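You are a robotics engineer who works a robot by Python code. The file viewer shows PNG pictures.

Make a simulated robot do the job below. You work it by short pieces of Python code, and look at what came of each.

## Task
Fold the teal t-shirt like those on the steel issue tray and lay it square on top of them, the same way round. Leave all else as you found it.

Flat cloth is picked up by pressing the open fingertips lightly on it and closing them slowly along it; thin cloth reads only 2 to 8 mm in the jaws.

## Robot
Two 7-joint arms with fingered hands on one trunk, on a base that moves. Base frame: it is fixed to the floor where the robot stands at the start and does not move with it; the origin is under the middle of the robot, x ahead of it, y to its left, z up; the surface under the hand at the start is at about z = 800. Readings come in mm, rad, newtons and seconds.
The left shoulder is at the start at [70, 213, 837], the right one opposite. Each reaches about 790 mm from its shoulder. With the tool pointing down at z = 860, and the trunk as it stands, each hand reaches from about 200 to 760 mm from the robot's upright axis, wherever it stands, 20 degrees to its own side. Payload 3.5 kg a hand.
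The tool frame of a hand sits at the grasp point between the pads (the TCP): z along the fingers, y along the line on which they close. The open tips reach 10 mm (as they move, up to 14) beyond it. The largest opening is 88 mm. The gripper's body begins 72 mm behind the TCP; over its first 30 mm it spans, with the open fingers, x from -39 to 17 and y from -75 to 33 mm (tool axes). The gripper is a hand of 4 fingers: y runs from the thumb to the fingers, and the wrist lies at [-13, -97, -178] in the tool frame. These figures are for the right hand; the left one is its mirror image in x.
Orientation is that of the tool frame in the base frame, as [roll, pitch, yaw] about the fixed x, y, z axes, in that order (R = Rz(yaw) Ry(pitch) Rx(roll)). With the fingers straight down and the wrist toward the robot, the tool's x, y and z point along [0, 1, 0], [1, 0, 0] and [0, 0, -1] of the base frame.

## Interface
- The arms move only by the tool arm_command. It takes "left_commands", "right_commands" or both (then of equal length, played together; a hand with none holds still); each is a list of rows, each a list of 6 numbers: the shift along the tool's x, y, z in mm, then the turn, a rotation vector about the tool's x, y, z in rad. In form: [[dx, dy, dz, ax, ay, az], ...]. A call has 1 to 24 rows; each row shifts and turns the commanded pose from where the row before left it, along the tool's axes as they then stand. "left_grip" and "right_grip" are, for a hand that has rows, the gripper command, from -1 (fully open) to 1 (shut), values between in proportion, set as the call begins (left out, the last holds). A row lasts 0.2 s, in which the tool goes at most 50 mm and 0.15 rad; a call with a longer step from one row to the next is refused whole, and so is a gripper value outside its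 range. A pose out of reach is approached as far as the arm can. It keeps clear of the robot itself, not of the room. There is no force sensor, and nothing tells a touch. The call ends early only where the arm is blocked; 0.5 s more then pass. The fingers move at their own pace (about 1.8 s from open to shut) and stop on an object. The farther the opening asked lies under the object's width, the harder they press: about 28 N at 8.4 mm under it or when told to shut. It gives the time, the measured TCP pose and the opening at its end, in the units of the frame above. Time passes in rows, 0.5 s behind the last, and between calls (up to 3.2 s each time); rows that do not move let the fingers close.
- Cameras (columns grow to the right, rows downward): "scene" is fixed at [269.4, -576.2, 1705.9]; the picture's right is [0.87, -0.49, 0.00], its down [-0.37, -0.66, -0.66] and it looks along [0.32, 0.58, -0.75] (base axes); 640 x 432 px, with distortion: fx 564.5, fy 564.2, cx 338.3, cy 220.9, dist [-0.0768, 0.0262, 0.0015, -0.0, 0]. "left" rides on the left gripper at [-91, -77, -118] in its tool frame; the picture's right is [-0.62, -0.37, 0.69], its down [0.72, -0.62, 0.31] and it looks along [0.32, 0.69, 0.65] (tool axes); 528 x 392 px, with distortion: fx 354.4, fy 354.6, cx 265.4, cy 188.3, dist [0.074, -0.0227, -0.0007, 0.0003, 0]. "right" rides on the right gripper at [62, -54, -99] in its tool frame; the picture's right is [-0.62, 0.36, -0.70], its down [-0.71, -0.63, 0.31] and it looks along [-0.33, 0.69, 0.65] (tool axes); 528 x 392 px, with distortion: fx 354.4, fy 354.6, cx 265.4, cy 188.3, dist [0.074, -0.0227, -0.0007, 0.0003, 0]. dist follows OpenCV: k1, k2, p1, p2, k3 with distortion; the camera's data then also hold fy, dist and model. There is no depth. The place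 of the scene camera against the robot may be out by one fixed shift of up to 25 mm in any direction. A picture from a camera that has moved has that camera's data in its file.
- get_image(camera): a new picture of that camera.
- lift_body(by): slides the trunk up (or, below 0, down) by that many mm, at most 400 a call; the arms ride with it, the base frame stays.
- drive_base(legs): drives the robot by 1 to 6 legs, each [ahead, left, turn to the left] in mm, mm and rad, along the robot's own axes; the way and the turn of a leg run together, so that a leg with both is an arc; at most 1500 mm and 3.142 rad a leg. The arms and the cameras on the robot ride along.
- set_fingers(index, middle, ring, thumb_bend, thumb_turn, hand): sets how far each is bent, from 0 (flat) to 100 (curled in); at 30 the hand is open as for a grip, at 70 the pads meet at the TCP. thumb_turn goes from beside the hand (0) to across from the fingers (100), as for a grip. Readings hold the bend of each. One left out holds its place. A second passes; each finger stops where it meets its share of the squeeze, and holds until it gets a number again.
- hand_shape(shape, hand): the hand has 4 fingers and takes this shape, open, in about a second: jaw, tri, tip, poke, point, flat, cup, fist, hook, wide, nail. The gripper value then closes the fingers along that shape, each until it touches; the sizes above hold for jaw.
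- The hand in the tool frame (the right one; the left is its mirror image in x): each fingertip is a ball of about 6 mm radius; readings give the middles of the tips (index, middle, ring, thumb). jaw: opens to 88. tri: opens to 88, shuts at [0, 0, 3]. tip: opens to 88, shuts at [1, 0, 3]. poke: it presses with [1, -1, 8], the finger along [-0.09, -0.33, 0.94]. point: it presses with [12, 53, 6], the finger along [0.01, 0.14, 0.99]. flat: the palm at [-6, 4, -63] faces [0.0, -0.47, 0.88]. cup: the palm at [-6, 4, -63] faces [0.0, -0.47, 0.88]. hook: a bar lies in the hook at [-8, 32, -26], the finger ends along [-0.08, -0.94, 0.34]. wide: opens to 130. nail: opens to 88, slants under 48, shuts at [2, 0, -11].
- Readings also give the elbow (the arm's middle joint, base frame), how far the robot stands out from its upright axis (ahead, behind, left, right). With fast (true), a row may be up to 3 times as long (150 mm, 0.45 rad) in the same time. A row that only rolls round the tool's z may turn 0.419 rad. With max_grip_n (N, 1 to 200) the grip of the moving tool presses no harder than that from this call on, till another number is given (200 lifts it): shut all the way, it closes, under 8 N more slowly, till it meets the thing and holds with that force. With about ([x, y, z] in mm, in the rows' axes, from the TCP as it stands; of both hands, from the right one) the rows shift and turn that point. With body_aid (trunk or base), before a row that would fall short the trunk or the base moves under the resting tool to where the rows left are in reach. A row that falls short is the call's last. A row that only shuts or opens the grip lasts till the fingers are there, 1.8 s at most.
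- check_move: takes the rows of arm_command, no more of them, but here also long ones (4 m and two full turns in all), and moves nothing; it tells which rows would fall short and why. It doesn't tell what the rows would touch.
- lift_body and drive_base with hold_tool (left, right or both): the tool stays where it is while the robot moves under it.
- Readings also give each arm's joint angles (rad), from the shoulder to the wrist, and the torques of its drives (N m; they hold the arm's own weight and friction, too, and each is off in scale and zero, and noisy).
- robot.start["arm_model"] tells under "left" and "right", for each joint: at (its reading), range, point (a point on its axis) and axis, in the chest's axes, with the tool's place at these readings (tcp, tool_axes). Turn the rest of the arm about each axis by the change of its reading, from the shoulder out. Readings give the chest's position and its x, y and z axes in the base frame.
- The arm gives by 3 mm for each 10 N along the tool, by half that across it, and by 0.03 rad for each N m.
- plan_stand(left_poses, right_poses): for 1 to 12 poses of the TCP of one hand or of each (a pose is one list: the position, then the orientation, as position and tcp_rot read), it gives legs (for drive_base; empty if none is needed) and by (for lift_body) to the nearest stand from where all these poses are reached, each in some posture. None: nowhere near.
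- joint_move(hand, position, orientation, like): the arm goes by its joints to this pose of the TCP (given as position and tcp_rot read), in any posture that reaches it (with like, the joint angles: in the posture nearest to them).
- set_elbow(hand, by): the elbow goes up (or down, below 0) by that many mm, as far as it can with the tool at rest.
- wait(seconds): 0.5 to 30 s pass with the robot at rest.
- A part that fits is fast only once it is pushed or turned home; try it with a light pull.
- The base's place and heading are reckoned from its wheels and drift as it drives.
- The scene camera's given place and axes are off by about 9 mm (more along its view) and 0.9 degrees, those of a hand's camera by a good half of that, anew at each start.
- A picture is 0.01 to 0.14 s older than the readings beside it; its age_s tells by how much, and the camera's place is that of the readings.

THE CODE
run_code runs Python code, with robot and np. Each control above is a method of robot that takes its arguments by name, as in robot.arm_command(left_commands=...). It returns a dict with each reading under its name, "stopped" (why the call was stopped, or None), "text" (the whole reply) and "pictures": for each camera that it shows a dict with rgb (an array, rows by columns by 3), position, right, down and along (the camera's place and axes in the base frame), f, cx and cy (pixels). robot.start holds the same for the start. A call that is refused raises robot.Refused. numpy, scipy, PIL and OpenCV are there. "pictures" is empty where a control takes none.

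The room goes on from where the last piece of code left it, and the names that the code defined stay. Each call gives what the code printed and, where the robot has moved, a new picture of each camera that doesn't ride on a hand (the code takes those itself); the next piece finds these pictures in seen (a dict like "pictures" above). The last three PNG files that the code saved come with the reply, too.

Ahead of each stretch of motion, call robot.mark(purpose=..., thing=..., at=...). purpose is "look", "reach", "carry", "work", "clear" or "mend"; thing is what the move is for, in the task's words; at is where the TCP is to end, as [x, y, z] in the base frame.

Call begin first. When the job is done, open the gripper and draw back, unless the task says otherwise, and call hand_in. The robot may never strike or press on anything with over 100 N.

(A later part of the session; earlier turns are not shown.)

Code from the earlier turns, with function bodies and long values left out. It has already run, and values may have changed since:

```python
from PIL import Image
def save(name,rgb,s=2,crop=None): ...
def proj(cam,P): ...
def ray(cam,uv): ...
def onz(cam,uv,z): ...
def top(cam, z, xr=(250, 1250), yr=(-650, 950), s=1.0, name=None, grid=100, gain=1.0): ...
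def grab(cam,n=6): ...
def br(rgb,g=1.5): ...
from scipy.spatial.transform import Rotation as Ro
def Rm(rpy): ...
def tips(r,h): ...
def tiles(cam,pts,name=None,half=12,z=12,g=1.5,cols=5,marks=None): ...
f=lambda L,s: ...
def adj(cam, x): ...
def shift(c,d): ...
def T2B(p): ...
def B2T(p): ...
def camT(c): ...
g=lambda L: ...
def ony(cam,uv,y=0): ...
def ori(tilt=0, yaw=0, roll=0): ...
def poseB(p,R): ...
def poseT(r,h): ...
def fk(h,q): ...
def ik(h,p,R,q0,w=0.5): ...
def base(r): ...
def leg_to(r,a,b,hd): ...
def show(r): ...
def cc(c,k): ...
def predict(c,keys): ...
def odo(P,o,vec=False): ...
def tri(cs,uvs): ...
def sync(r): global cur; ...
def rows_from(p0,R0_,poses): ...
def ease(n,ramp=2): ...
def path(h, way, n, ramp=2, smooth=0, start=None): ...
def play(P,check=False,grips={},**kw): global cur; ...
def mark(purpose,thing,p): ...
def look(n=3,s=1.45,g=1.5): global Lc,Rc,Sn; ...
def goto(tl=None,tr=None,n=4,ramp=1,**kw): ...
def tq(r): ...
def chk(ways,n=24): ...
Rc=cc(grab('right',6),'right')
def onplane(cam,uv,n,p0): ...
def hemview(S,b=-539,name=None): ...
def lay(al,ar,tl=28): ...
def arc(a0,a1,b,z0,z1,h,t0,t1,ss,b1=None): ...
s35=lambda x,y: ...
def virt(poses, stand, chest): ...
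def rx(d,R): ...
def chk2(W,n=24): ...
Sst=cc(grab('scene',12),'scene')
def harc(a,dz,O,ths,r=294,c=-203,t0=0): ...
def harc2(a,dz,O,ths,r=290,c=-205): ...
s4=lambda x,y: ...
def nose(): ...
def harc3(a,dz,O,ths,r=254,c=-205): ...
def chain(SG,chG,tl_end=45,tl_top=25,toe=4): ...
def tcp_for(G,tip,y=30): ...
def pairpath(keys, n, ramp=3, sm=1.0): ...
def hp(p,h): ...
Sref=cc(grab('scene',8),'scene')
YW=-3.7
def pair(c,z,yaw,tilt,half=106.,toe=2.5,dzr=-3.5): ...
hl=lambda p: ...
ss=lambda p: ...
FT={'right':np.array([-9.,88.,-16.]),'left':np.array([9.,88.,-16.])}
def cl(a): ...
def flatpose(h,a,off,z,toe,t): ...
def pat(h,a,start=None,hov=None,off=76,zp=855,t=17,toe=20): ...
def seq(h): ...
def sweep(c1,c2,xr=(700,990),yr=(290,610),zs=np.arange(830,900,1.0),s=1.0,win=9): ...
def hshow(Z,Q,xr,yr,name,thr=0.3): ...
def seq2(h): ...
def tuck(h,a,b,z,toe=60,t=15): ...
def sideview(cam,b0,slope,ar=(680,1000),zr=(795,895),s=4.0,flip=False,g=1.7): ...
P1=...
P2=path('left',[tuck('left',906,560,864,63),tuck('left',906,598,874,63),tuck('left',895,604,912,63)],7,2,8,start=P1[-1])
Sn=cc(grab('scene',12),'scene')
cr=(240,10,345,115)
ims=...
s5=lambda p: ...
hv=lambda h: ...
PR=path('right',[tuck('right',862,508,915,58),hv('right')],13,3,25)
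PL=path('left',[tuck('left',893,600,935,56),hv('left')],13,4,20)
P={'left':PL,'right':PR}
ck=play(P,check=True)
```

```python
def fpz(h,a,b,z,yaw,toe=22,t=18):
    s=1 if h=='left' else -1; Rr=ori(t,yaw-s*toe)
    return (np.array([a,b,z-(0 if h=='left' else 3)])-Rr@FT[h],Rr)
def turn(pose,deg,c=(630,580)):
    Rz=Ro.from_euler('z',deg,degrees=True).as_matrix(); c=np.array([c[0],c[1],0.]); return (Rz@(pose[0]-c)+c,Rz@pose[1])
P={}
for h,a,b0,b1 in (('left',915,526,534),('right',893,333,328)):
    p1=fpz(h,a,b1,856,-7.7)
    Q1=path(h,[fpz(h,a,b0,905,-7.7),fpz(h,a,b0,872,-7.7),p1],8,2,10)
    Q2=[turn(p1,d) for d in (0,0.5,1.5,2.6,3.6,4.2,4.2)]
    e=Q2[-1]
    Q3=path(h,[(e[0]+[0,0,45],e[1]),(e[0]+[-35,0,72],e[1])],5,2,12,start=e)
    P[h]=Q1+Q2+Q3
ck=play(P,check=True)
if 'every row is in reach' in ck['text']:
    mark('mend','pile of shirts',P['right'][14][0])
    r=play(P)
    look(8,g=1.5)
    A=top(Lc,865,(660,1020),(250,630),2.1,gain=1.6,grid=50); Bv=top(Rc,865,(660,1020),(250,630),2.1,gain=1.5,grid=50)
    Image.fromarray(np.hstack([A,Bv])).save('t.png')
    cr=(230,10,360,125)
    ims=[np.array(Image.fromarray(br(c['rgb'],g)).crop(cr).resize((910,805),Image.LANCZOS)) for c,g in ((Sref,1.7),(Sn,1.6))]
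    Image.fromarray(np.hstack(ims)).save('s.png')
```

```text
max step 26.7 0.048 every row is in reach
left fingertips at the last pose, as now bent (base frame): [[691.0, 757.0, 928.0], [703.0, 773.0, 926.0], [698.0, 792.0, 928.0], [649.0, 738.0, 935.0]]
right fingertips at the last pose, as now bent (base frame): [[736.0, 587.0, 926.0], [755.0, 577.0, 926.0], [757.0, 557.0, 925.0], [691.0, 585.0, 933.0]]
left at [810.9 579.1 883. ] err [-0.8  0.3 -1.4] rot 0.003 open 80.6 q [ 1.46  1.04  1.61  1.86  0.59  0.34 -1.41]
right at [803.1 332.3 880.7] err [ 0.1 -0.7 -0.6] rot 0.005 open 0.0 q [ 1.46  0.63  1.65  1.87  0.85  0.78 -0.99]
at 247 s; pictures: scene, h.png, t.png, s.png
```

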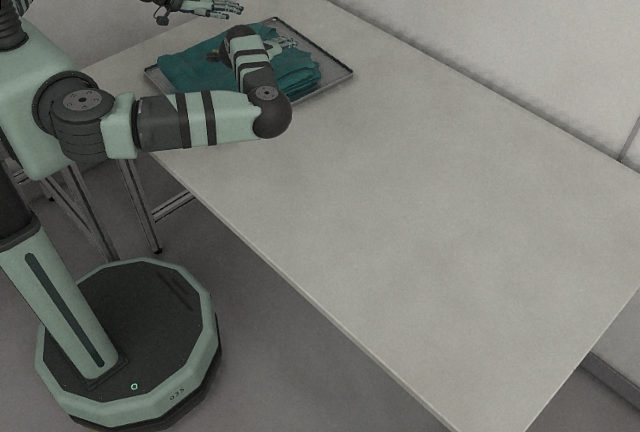

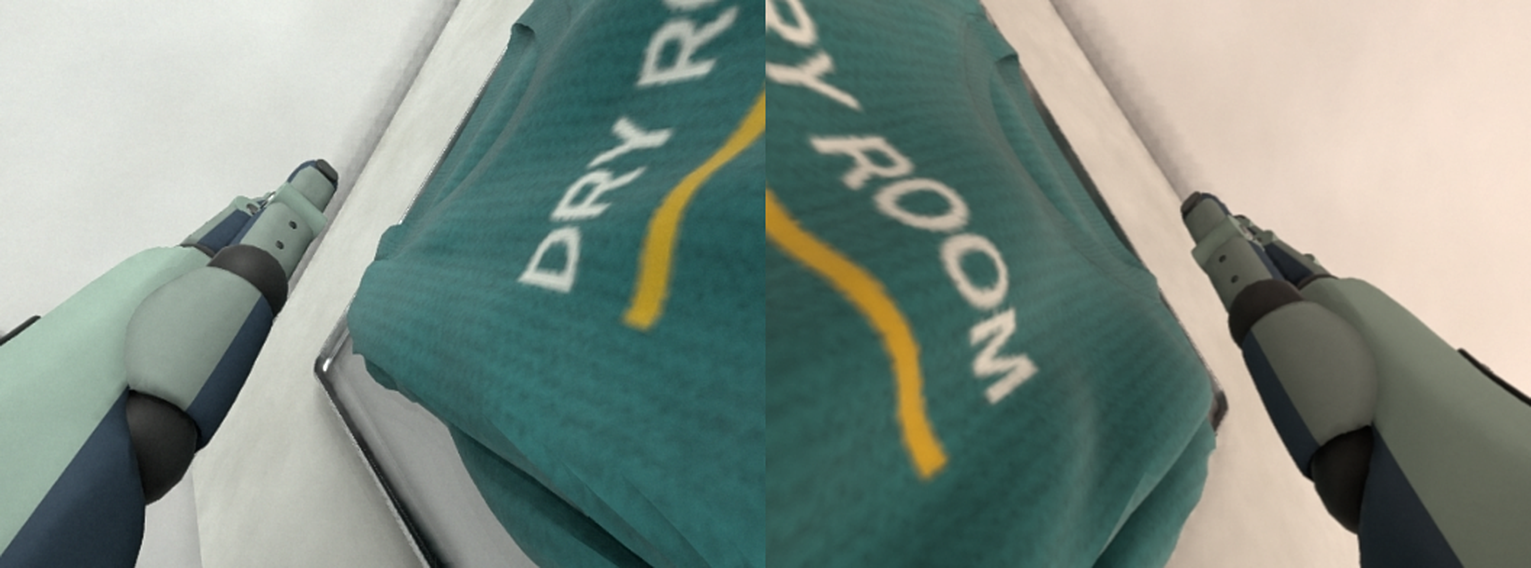

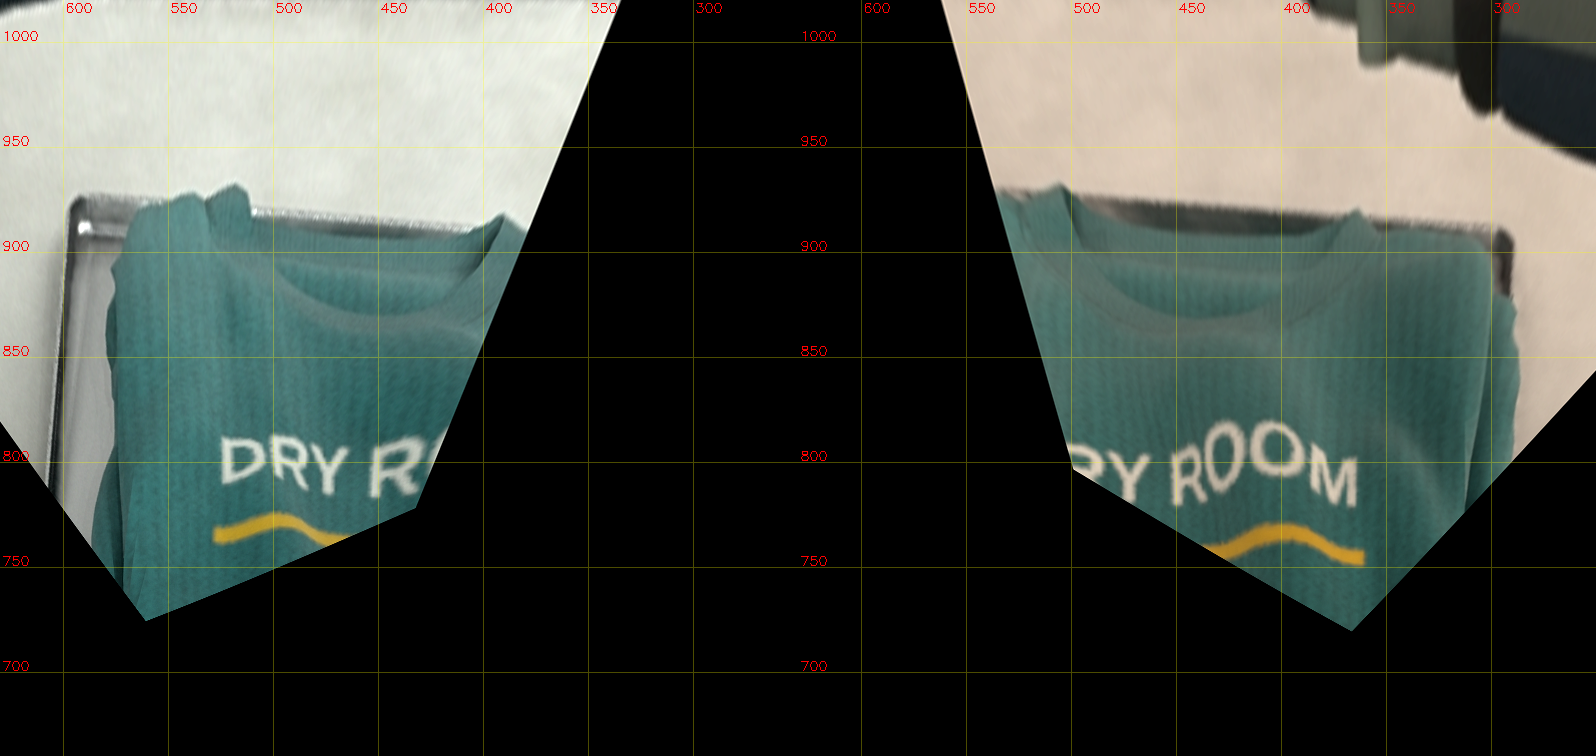

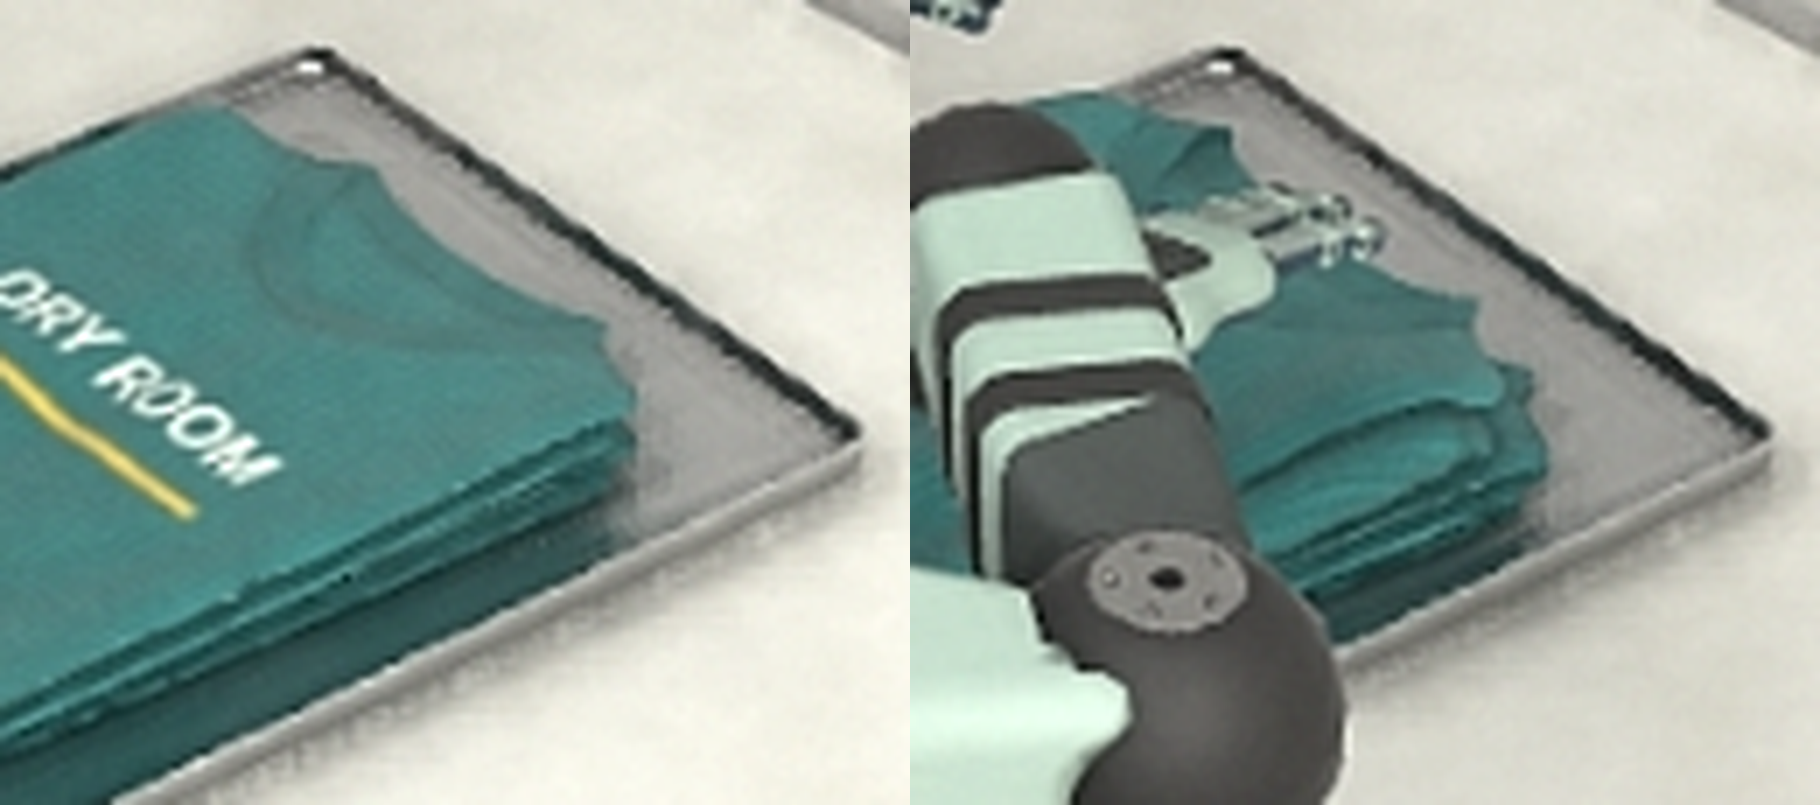

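```python
FR={'left':np.array([27.,81.4,-19.7]),'right':np.array([-27.,81.4,-19.7])}   # ring fingertip
def chop(h,a,b,z,yaw=YW,pitch=16,toe=3,roll=90):
    s=1 if h=='left' else -1
    Rr=Ro.from_euler('z',yaw-s*toe,degrees=True).as_matrix()@Ro.from_euler('y',pitch,degrees=True).as_matrix()@Ro.from_euler('x',-s*roll,degrees=True).as_matrix()@ori(28,0)
    return (np.array([a,b,z-(0 if h=='left' else 3)])-Rr@FR[h],Rr)
for h in ('left','right'):
    p,Rr=chop(h,900,590 if h=='left' else 295,832); sx=1 if h=='right' else -1
    print(h,{k:(p+Rr@(np.array(v)*[sx,1,1])).round(0).tolist() for k,v in dict(index=(10.5,80.5,-20),mid=(-9,89,-16),ring=(-27,81.4,-19.7),thumb=(34,47,-40),palm=(-6,4,-63),palmlow=(-39,4,-63),wrist=(-13,-97,-178),cam=(62,-54,-99) if h=='right' else (91,-77,-118)).items()})
def chopplan(pitch=16):
    PL=path('left',[chop('left',872,622,895,pitch=pitch,roll=75),chop('left',872,622,840,pitch=pitch)],16,3,18)
    PR=path('right',[chop('right',895,256,895,pitch=pitch,roll=75,yaw=-6),chop('right',898,258,834,pitch=pitch,yaw=-6)],16,3,18)
    return {'left':PL,'right':PR}
for pt in (16,24):
    P=chopplan(pt)
    P2={'left':P['left']+[chop('left',872,586,840,pitch=pt)],'right':P['right']+[chop('right',902,299,832,pitch=pt)]}
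    play(P2,check=True)
```

```text
left {'index': [909.0, 589.0, 868.0], 'mid': [913.0, 589.0, 847.0], 'ring': [900.0, 590.0, 832.0], 'thumb': [879.0, 594.0, 902.0], 'palm': [821.0, 601.0, 877.0], 'palmlow': [812.0, 602.0, 845.0], 'wrist': [689.0, 671.0, 909.0], 'cam': [756.0, 619.0, 997.0]}
right {'index': [909.0, 295.0, 865.0], 'mid': [913.0, 295.0, 844.0], 'ring': [900.0, 295.0, 829.0], 'thumb': [878.0, 293.0, 899.0], 'palm': [821.0, 294.0, 874.0], 'palmlow': [811.0, 294.0, 842.0], 'wrist': [680.0, 242.0, 906.0], 'cam': [774.0, 290.0, 958.0]}
max step 39.0 0.131 every row is in reach
left fingertips at the last pose, as now bent (base frame): [[688.0, 803.0, 875.0], [692.0, 803.0, 854.0], [679.0, 802.0, 838.0], [658.0, 800.0, 908.0]]
right fingertips at the last pose, as now bent (base frame): [[797.0, 533.0, 865.0], [799.0, 535.0, 844.0], [787.0, 532.0, 829.0], [767.0, 526.0, 898.0]]
max step 39.3 0.134 every row is in reach
left fingertips at the last pose, as now bent (base frame): [[693.0, 804.0, 873.0], [694.0, 804.0, 852.0], [679.0, 801.0, 838.0], [668.0, 801.0, 910.0]]
right fingertips at the last pose, as now bent (base frame): [[802.0, 534.0, 863.0], [801.0, 535.0, 842.0], [787.0, 532.0, 828.0], [777.0, 529.0, 900.0]]
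at 247 s; pictures: scene
```

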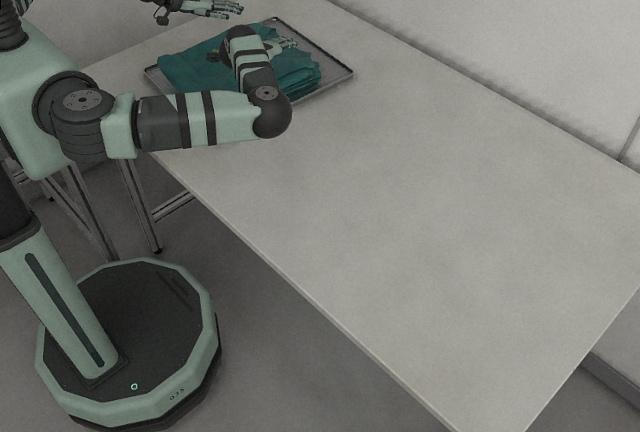

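```python
PL=path('left',[chop('left',870,620,897,roll=75,toe=0),chop('left',868,618,841,toe=-1)],16,3,18)
PR=path('right',[chop('right',893,258,897,roll=75,yaw=-6,toe=0),chop('right',896,260,835,yaw=-6.5,toe=0)],16,3,18)
P={'left':PL,'right':PR}
ck=play(P,check=True)
if 'every row is in reach' in ck['text']:
    mark('mend','pile of shirts',PR[-1][0])
    r=play(P); show(r)
    look(8,g=1.5)
    A=top(Lc,850,(660,1020),(330,680),2.1,gain=1.6,grid=50); Bv=top(Rc,850,(660,1020),(200,550),2.1,gain=1.5,grid=50)
    Image.fromarray(np.hstack([A,Bv])).save('t.png')
    save('s.png',br(Sn['rgb'],1.7),5,(120,0,400,180))
```

```text
max step 20.0 0.133 every row is in reach
left fingertips at the last pose, as now bent (base frame): [[675.0, 833.0, 876.0], [679.0, 834.0, 855.0], [667.0, 831.0, 839.0], [646.0, 828.0, 909.0]]
right fingertips at the last pose, as now bent (base frame): [[801.0, 493.0, 867.0], [804.0, 494.0, 847.0], [792.0, 493.0, 832.0], [771.0, 489.0, 901.0]]
left at [811.9 564.8 882.7] err [-0.8 -0.2 -1.5] rot 0.007 open 80.6 q [ 0.92  1.12  1.78  1.85 -0.11  0.22 -0.21]
right at [850.1 320.6 875.6] err [ 0.2 -0.6  0.4] rot 0.004 open 0.0 q [ 0.87  0.72  1.84  1.77 -0.22  0.65 -0.37]
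t 251.0 stopped None base [227.719 388.994   0.005] chest z 1092.8
left [811.9 564.8 882.7] z [ 0.411 -0.902 -0.135] y [ 0.869  0.432 -0.24 ] open 80.6 q [ 0.92  1.12  1.78  1.85 -0.11  0.22 -0.21] elb [ 422.  853. 1004.]
right [850.1 320.6 875.6] z [ 0.551  0.824 -0.13 ] y [ 0.788 -0.565 -0.245] open 0.0 q [ 0.87  0.72  1.84  1.77 -0.22  0.65 -0.37] elb [488.   0. 944.]
at 251 s; pictures: scene, h.png, t.png, s.png
```

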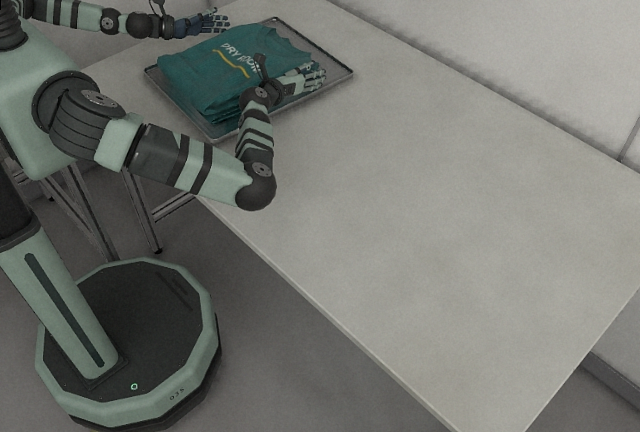

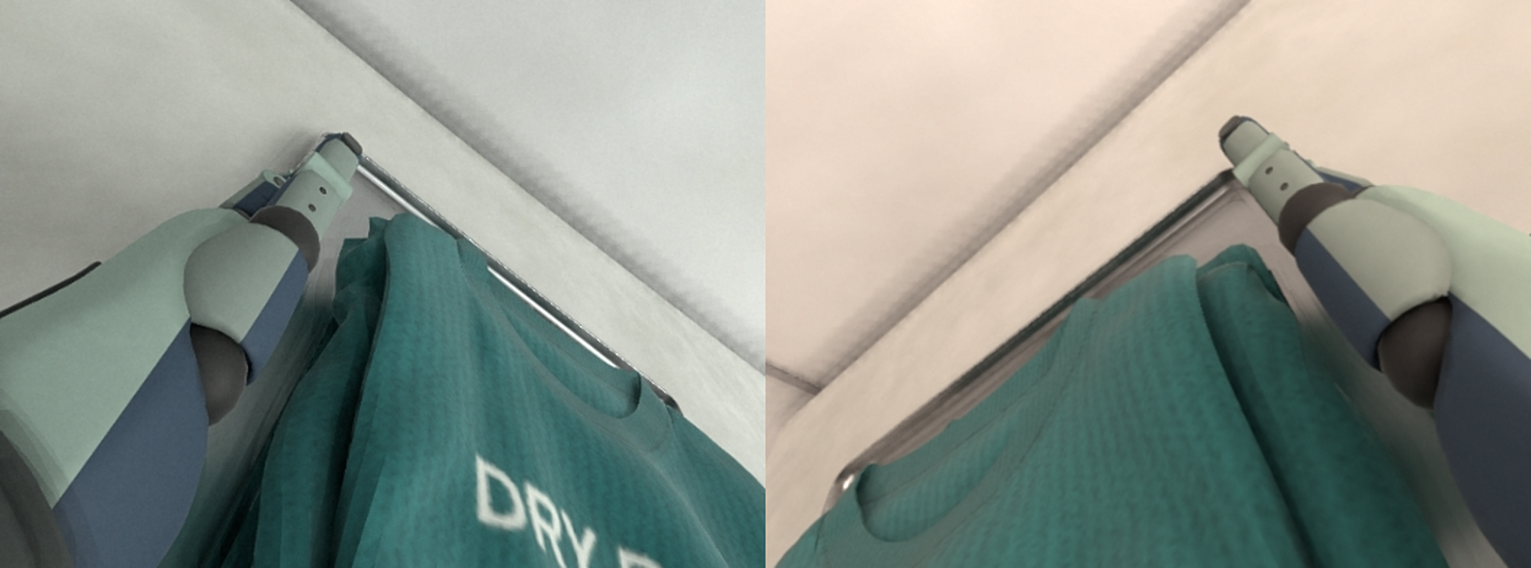

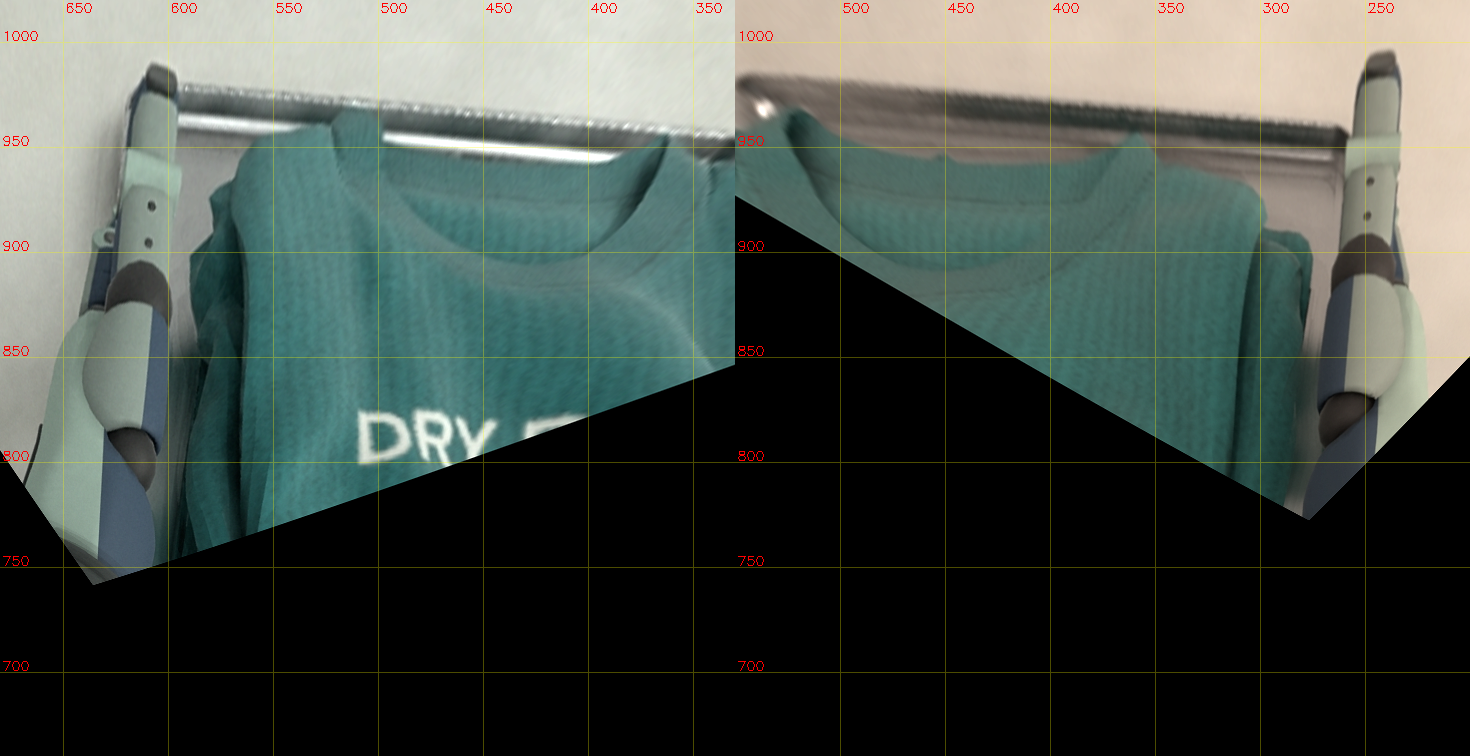

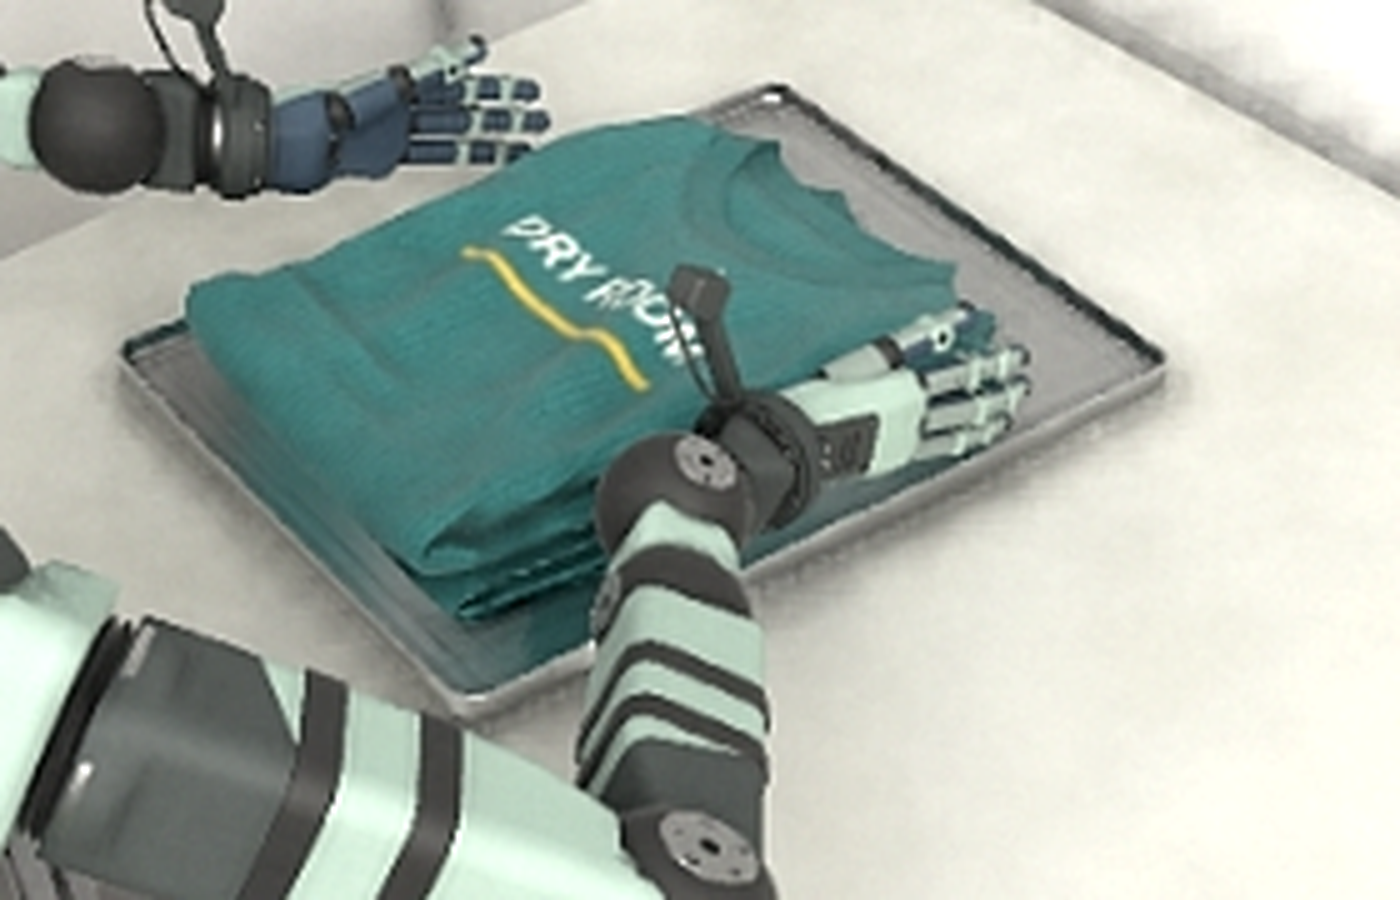

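```python
PL=path('left',[chop('left',868,600,845,toe=-1),chop('left',868,584,849,toe=-1)],12,3,3)
PR=path('right',[chop('right',896,272,835,yaw=-6.5,toe=0),chop('right',910,295,835,yaw=-4.2,toe=0)],12,3,3)
P={'left':PL+[PL[-1]]*2,'right':PR+[PR[-1]]*2}
ck=play(P,check=True)
if 'every row is in reach' in ck['text']:
    mark('mend','pile of shirts',PR[-1][0])
    r=play(P)
    look(8,g=1.5)
    A=top(Lc,855,(660,1020),(330,680),2.1,gain=1.6,grid=50); Bv=top(Rc,855,(660,1020),(200,550),2.1,gain=1.5,grid=50)
    Image.fromarray(np.hstack([A,Bv])).save('t.png')
    cr=(135,10,360,150)
    ims=[np.array(Image.fromarray(br(c['rgb'],g)).crop(cr).resize((1125,700),Image.LANCZOS)) for c,g in ((Sst,1.5),(Sn,1.6))]
    Image.fromarray(np.vstack(ims)).save('s.png')
```

```text
max step 4.0 0.007 every row is in reach
left fingertips at the last pose, as now bent (base frame): [[684.0, 800.0, 884.0], [689.0, 801.0, 863.0], [676.0, 799.0, 847.0], [656.0, 795.0, 917.0]]
right fingertips at the last pose, as now bent (base frame): [[806.0, 531.0, 867.0], [808.0, 533.0, 847.0], [796.0, 531.0, 832.0], [775.0, 526.0, 901.0]]
left at [812.6 531.2 891. ] err [-0.   0.3 -1.2] rot 0.008 open 80.6 q [ 0.95  1.06  1.77  1.89 -0.1   0.33 -0.22]
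right at [862.1 353.3 875.1] err [ 0.6 -1.  -0.1] rot 0.008 open 0.0 q [ 0.91  0.63  1.82  1.69 -0.19  0.63 -0.37]
at 254 s; pictures: scene, h.png, t.png, s.png
```

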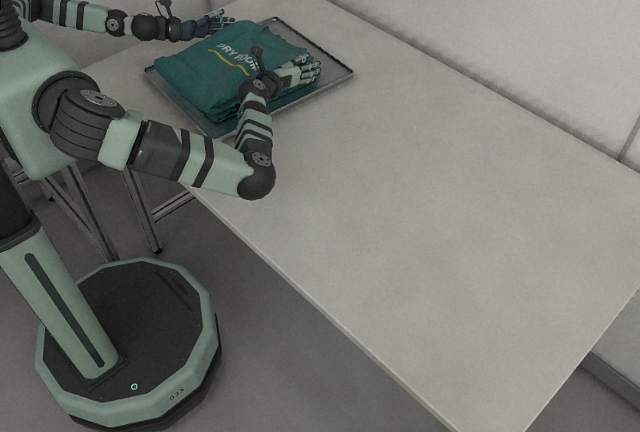

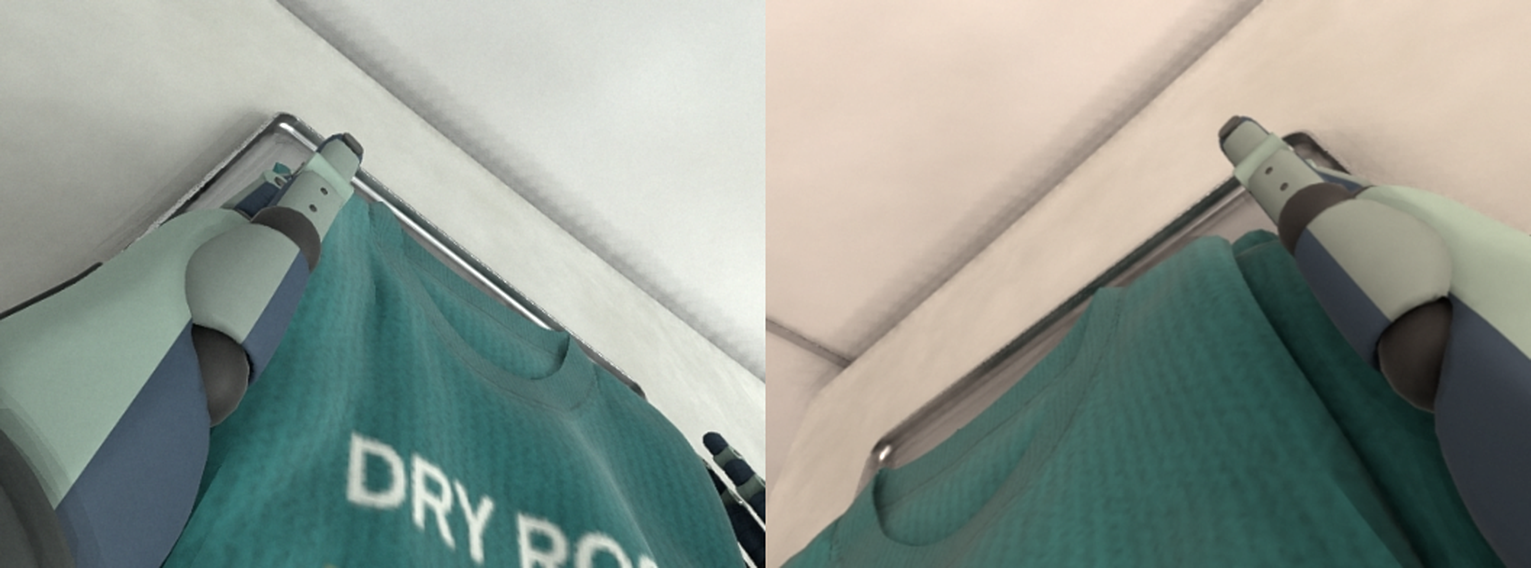

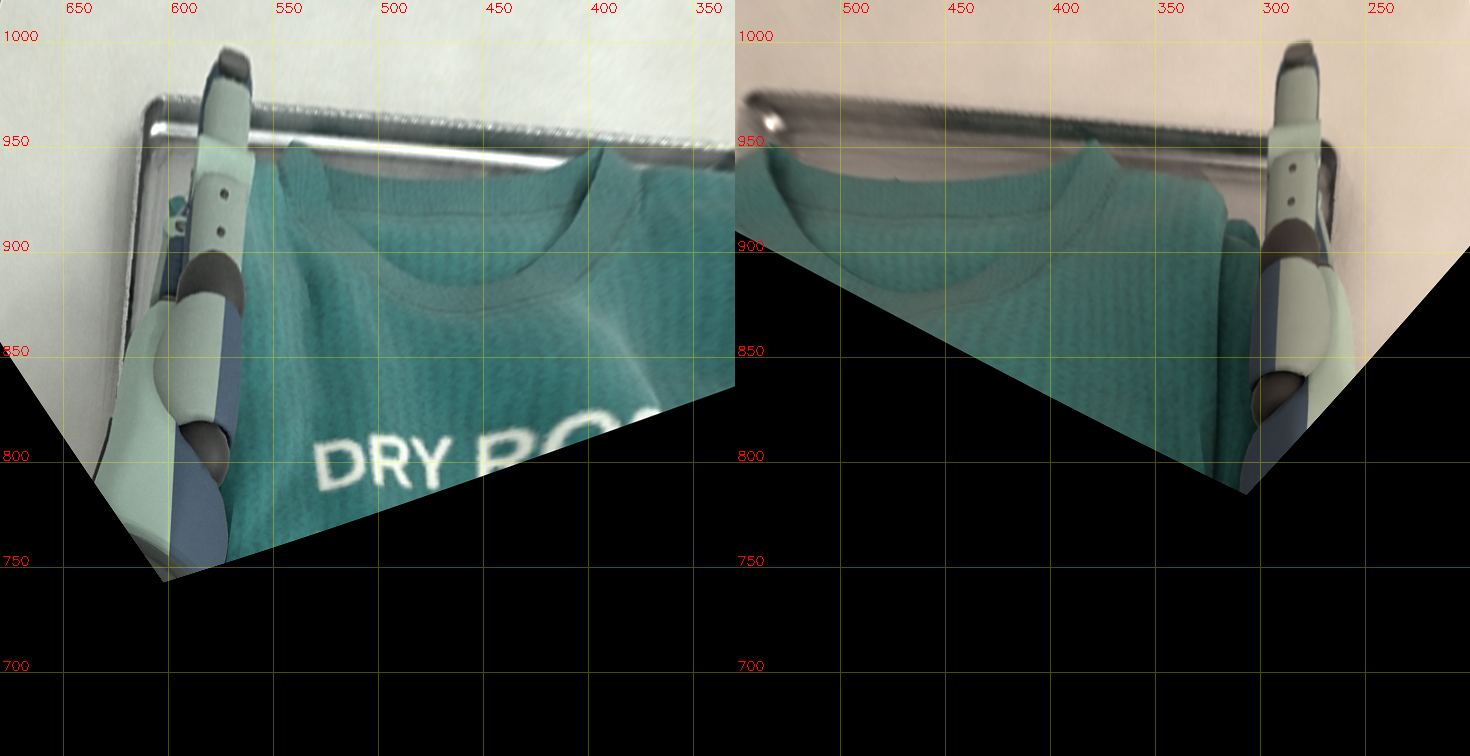

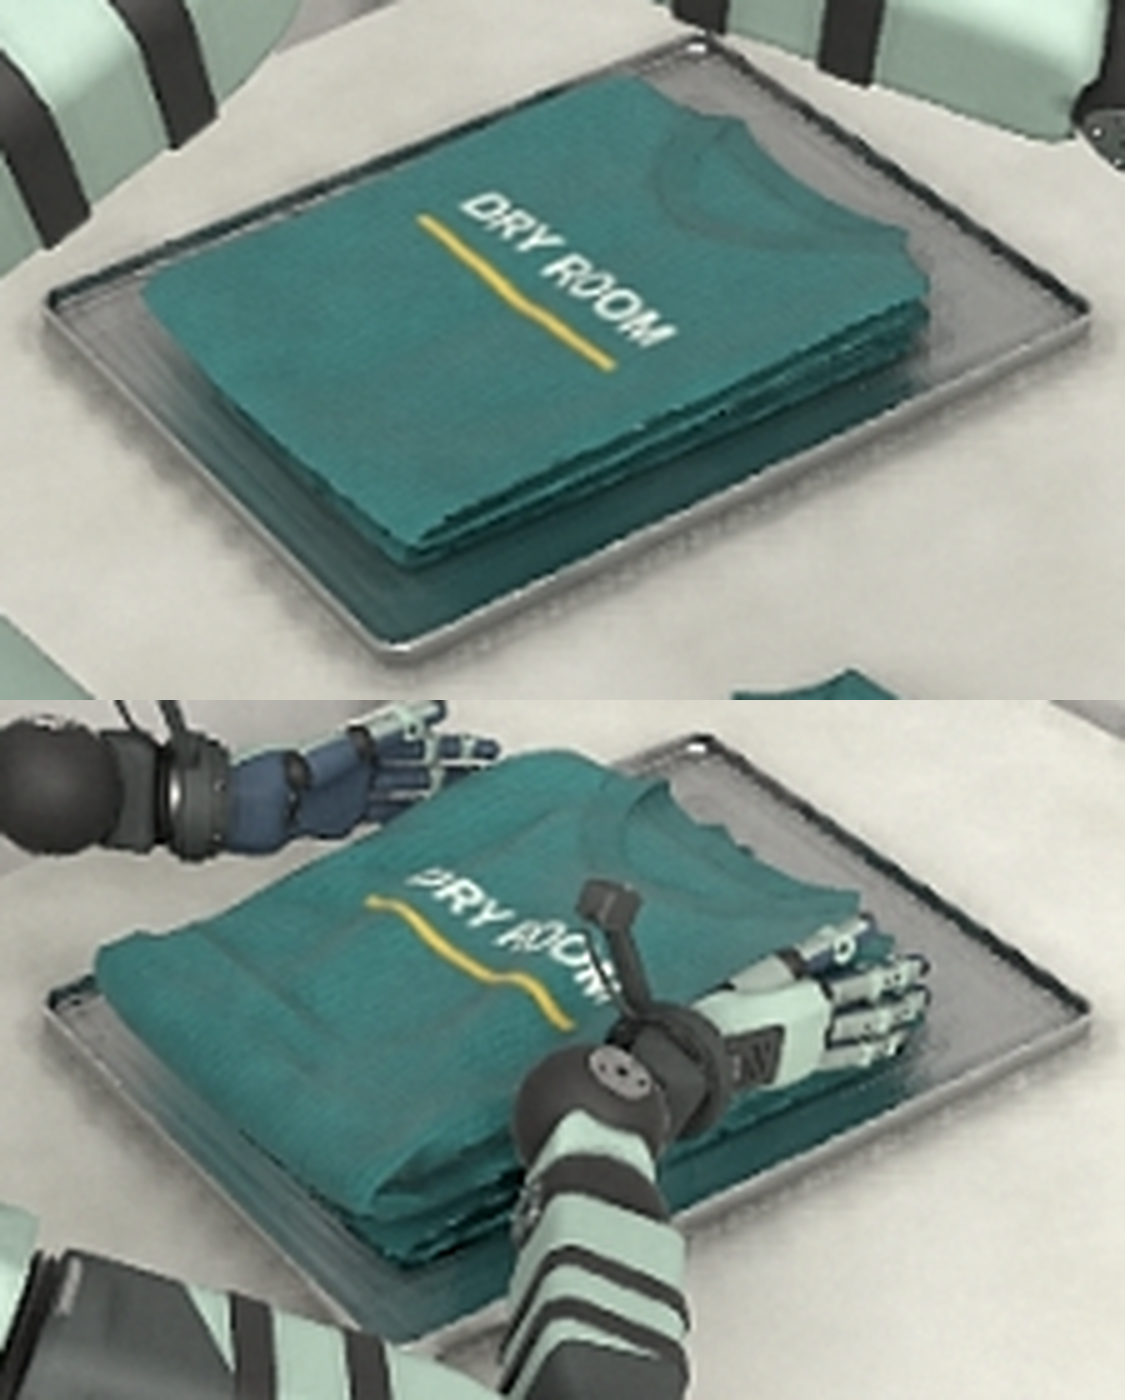

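```python
PL=path('left',[chop('left',868,612,856,toe=0),chop('left',872,622,900,toe=15,roll=62),tuck('left',882,618,905,55),tuck('left',884,614,892,63)],19,3,16)
ck=play({'left':PL},check=True)
pts=np.array([[ (p+Rr@np.array(v)) for v in ((27,81.4,-19.7),(-10,80,-20),(39,4,-63))] for p,Rr in PL]); print(pts[:, :, 1:].round(0).reshape(len(PL),-1))
if 'every row is in reach' in ck['text']:
    mark('mend','folded t-shirt',PL[-1][0])
    r=play({'left':PL})
    look(8,g=1.6)
    save('s.png',br(Sn['rgb'],1.7),5,(120,0,400,180))
    Image.fromarray(np.vstack([sideview(Lc,603,0),sideview(Lc,588,0)])).save('l.png')
```

```text
max step 19.1 0.141 every row is in reach
left fingertips at the last pose, as now bent (base frame): [[662.0, 826.0, 894.0], [683.0, 831.0, 892.0], [693.0, 849.0, 895.0], [621.0, 839.0, 904.0]]
[[591. 851. 590. 887. 598. 864.]
 [609. 856. 608. 892. 617. 869.]
 [616. 865. 611. 901. 629. 877.]
 [619. 875. 610. 910. 639. 887.]
 [621. 885. 607. 920. 647. 898.]
 [622. 895. 604. 928. 654. 909.]
 [624. 902. 603. 933. 662. 916.]
 [627. 906. 604. 935. 671. 917.]
 [629. 909. 605. 935. 680. 919.]
 [631. 912. 605. 935. 687. 921.]
 [632. 914. 606. 934. 693. 923.]
 [632. 915. 606. 932. 698. 925.]
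 [632. 915. 607. 929. 703. 926.]
 [632. 914. 609. 924. 706. 928.]
 [633. 912. 611. 918. 710. 929.]
 [633. 909. 614. 911. 712. 929.]
 [632. 903. 616. 903. 713. 925.]
 [629. 896. 615. 896. 712. 918.]
 [628. 894. 615. 894. 712. 916.]]
left at [843.4 685.  852.8] err [ 0.2 -0.1 -1.3] rot 0.003 open 80.6 q [ 1.64  0.77  1.14  0.85  0.55 -0.98 -2.13]
at 259 s; pictures: scene, h.png, s.png, l.png
```

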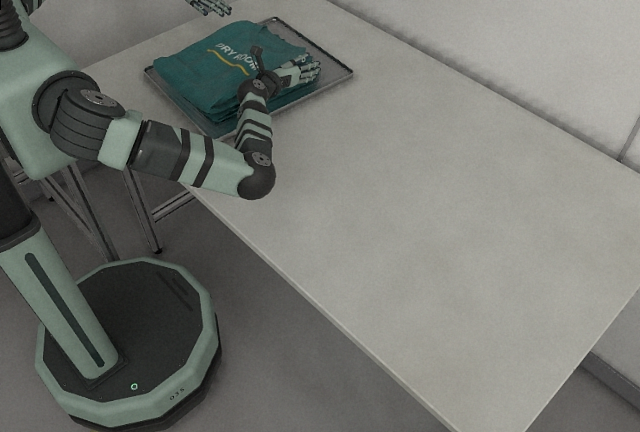

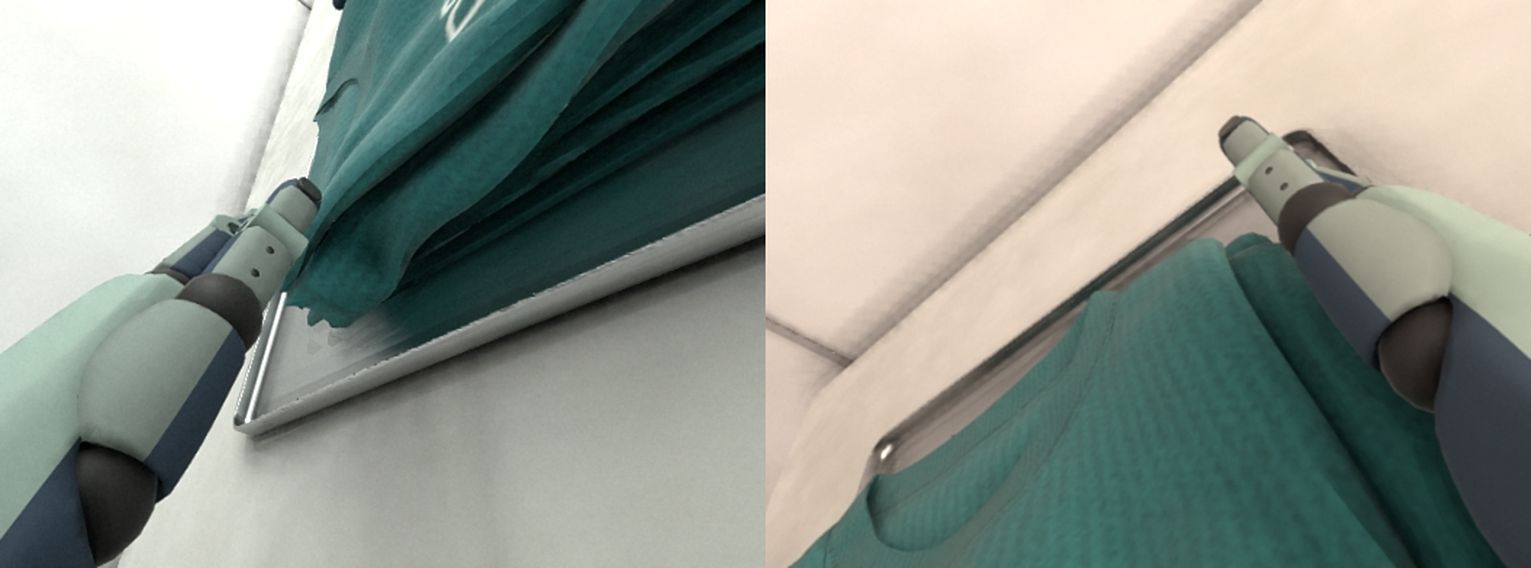

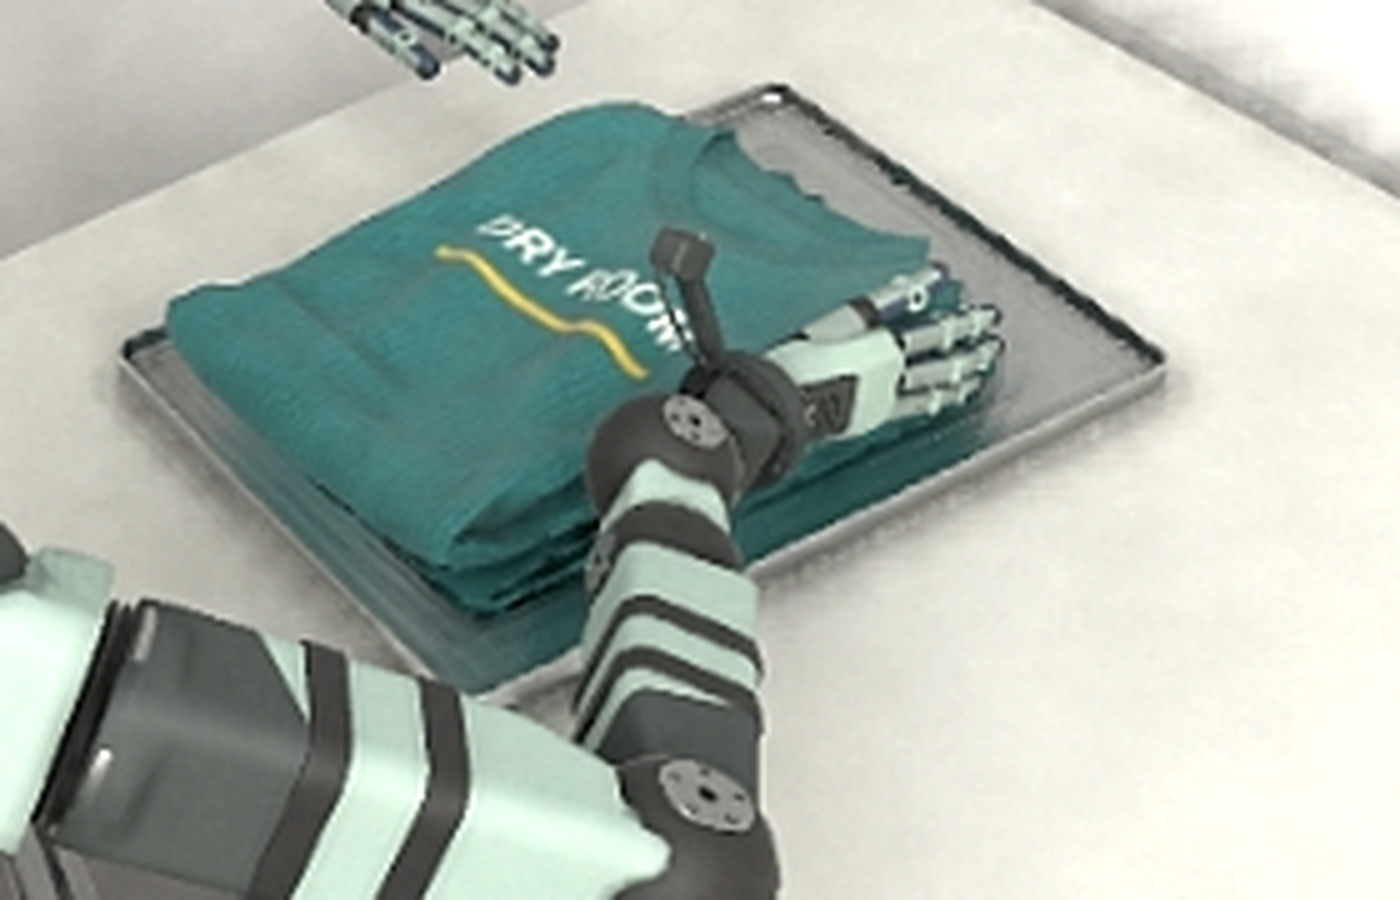

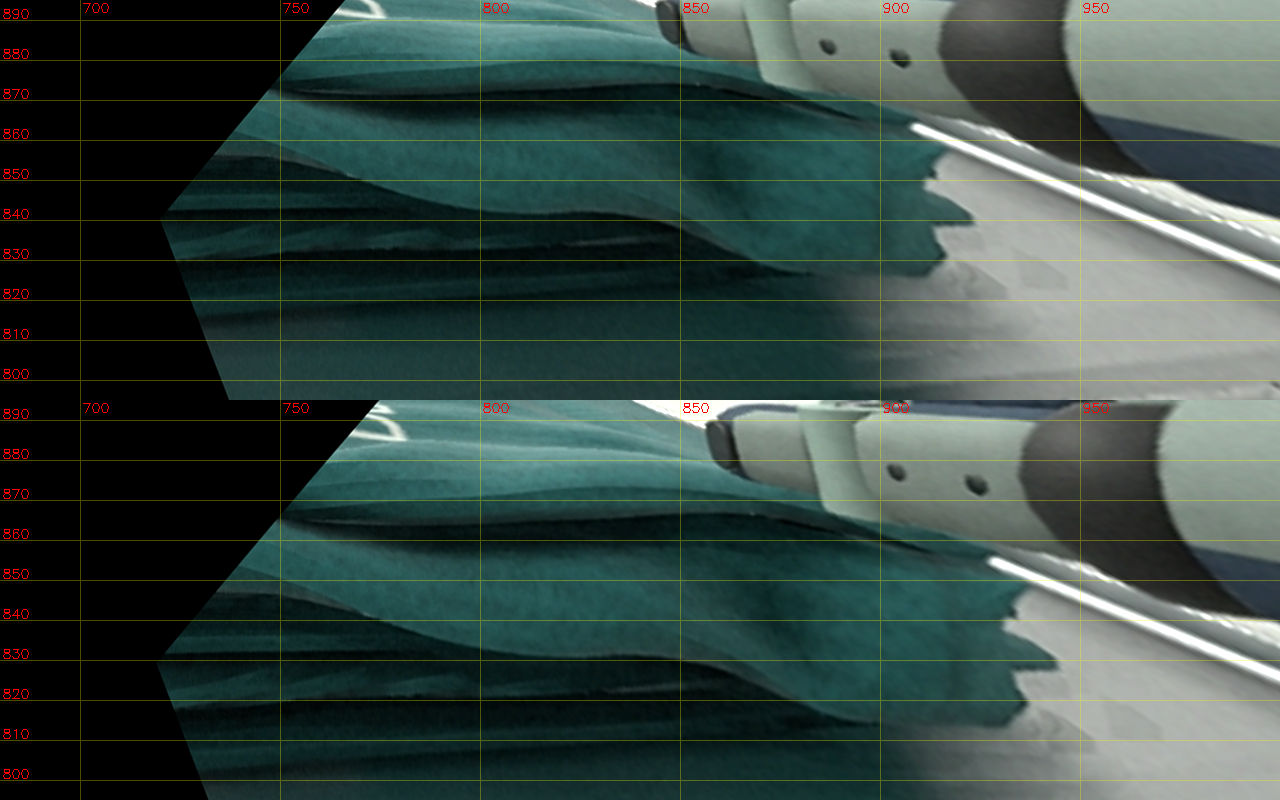

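```python
PL=path('left',[tuck('left',884,606,858,63),tuck('left',884,578,857,63),tuck('left',884,570,851.5,63),tuck('left',883,536,851.5,63)],13,2,5)
ck=play({'left':PL},check=True)
if 'every row is in reach' in ck['text']:
    mark('mend','folded t-shirt',PL[-1][0])
    r=play({'left':PL})
    look(8,g=1.7)
    save('s.png',br(Sn['rgb'],1.7),5,(120,0,400,180))
    Image.fromarray(np.vstack([sideview(Lc,578,-0.065),sideview(Lc,592,0)])).save('l.png')
    print({h:[B2T(t).round(0).tolist() for t in tips(r,h)] for h in ('left','right')},r['left_bend'],r['right_bend'])
```

```text
max step 9.7 0.0 every row is in reach
left fingertips at the last pose, as now bent (base frame): [[683.0, 751.0, 854.0], [704.0, 755.0, 851.0], [713.0, 773.0, 853.0], [641.0, 764.0, 864.0]]
left at [842.8 606.5 813.8] err [ 0.6 -0.6  0.2] rot 0.008 open 80.6 q [ 1.51  0.74  1.32  1.03  0.53 -0.72 -2.09]
{'left': [[862.0, 536.0, 855.0], [884.0, 534.0, 855.0], [897.0, 550.0, 855.0], [827.0, 560.0, 865.0]], 'right': [[919.0, 292.0, 868.0], [922.0, 293.0, 848.0], [910.0, 294.0, 833.0], [888.0, 296.0, 901.0]]} [0.0, 0.0, 0.0, 32.0, 0.0] [0.0, 1.0, 0.0, 32.0, 0.0]
at 262 s; pictures: scene, h.png, s.png, l.png
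```

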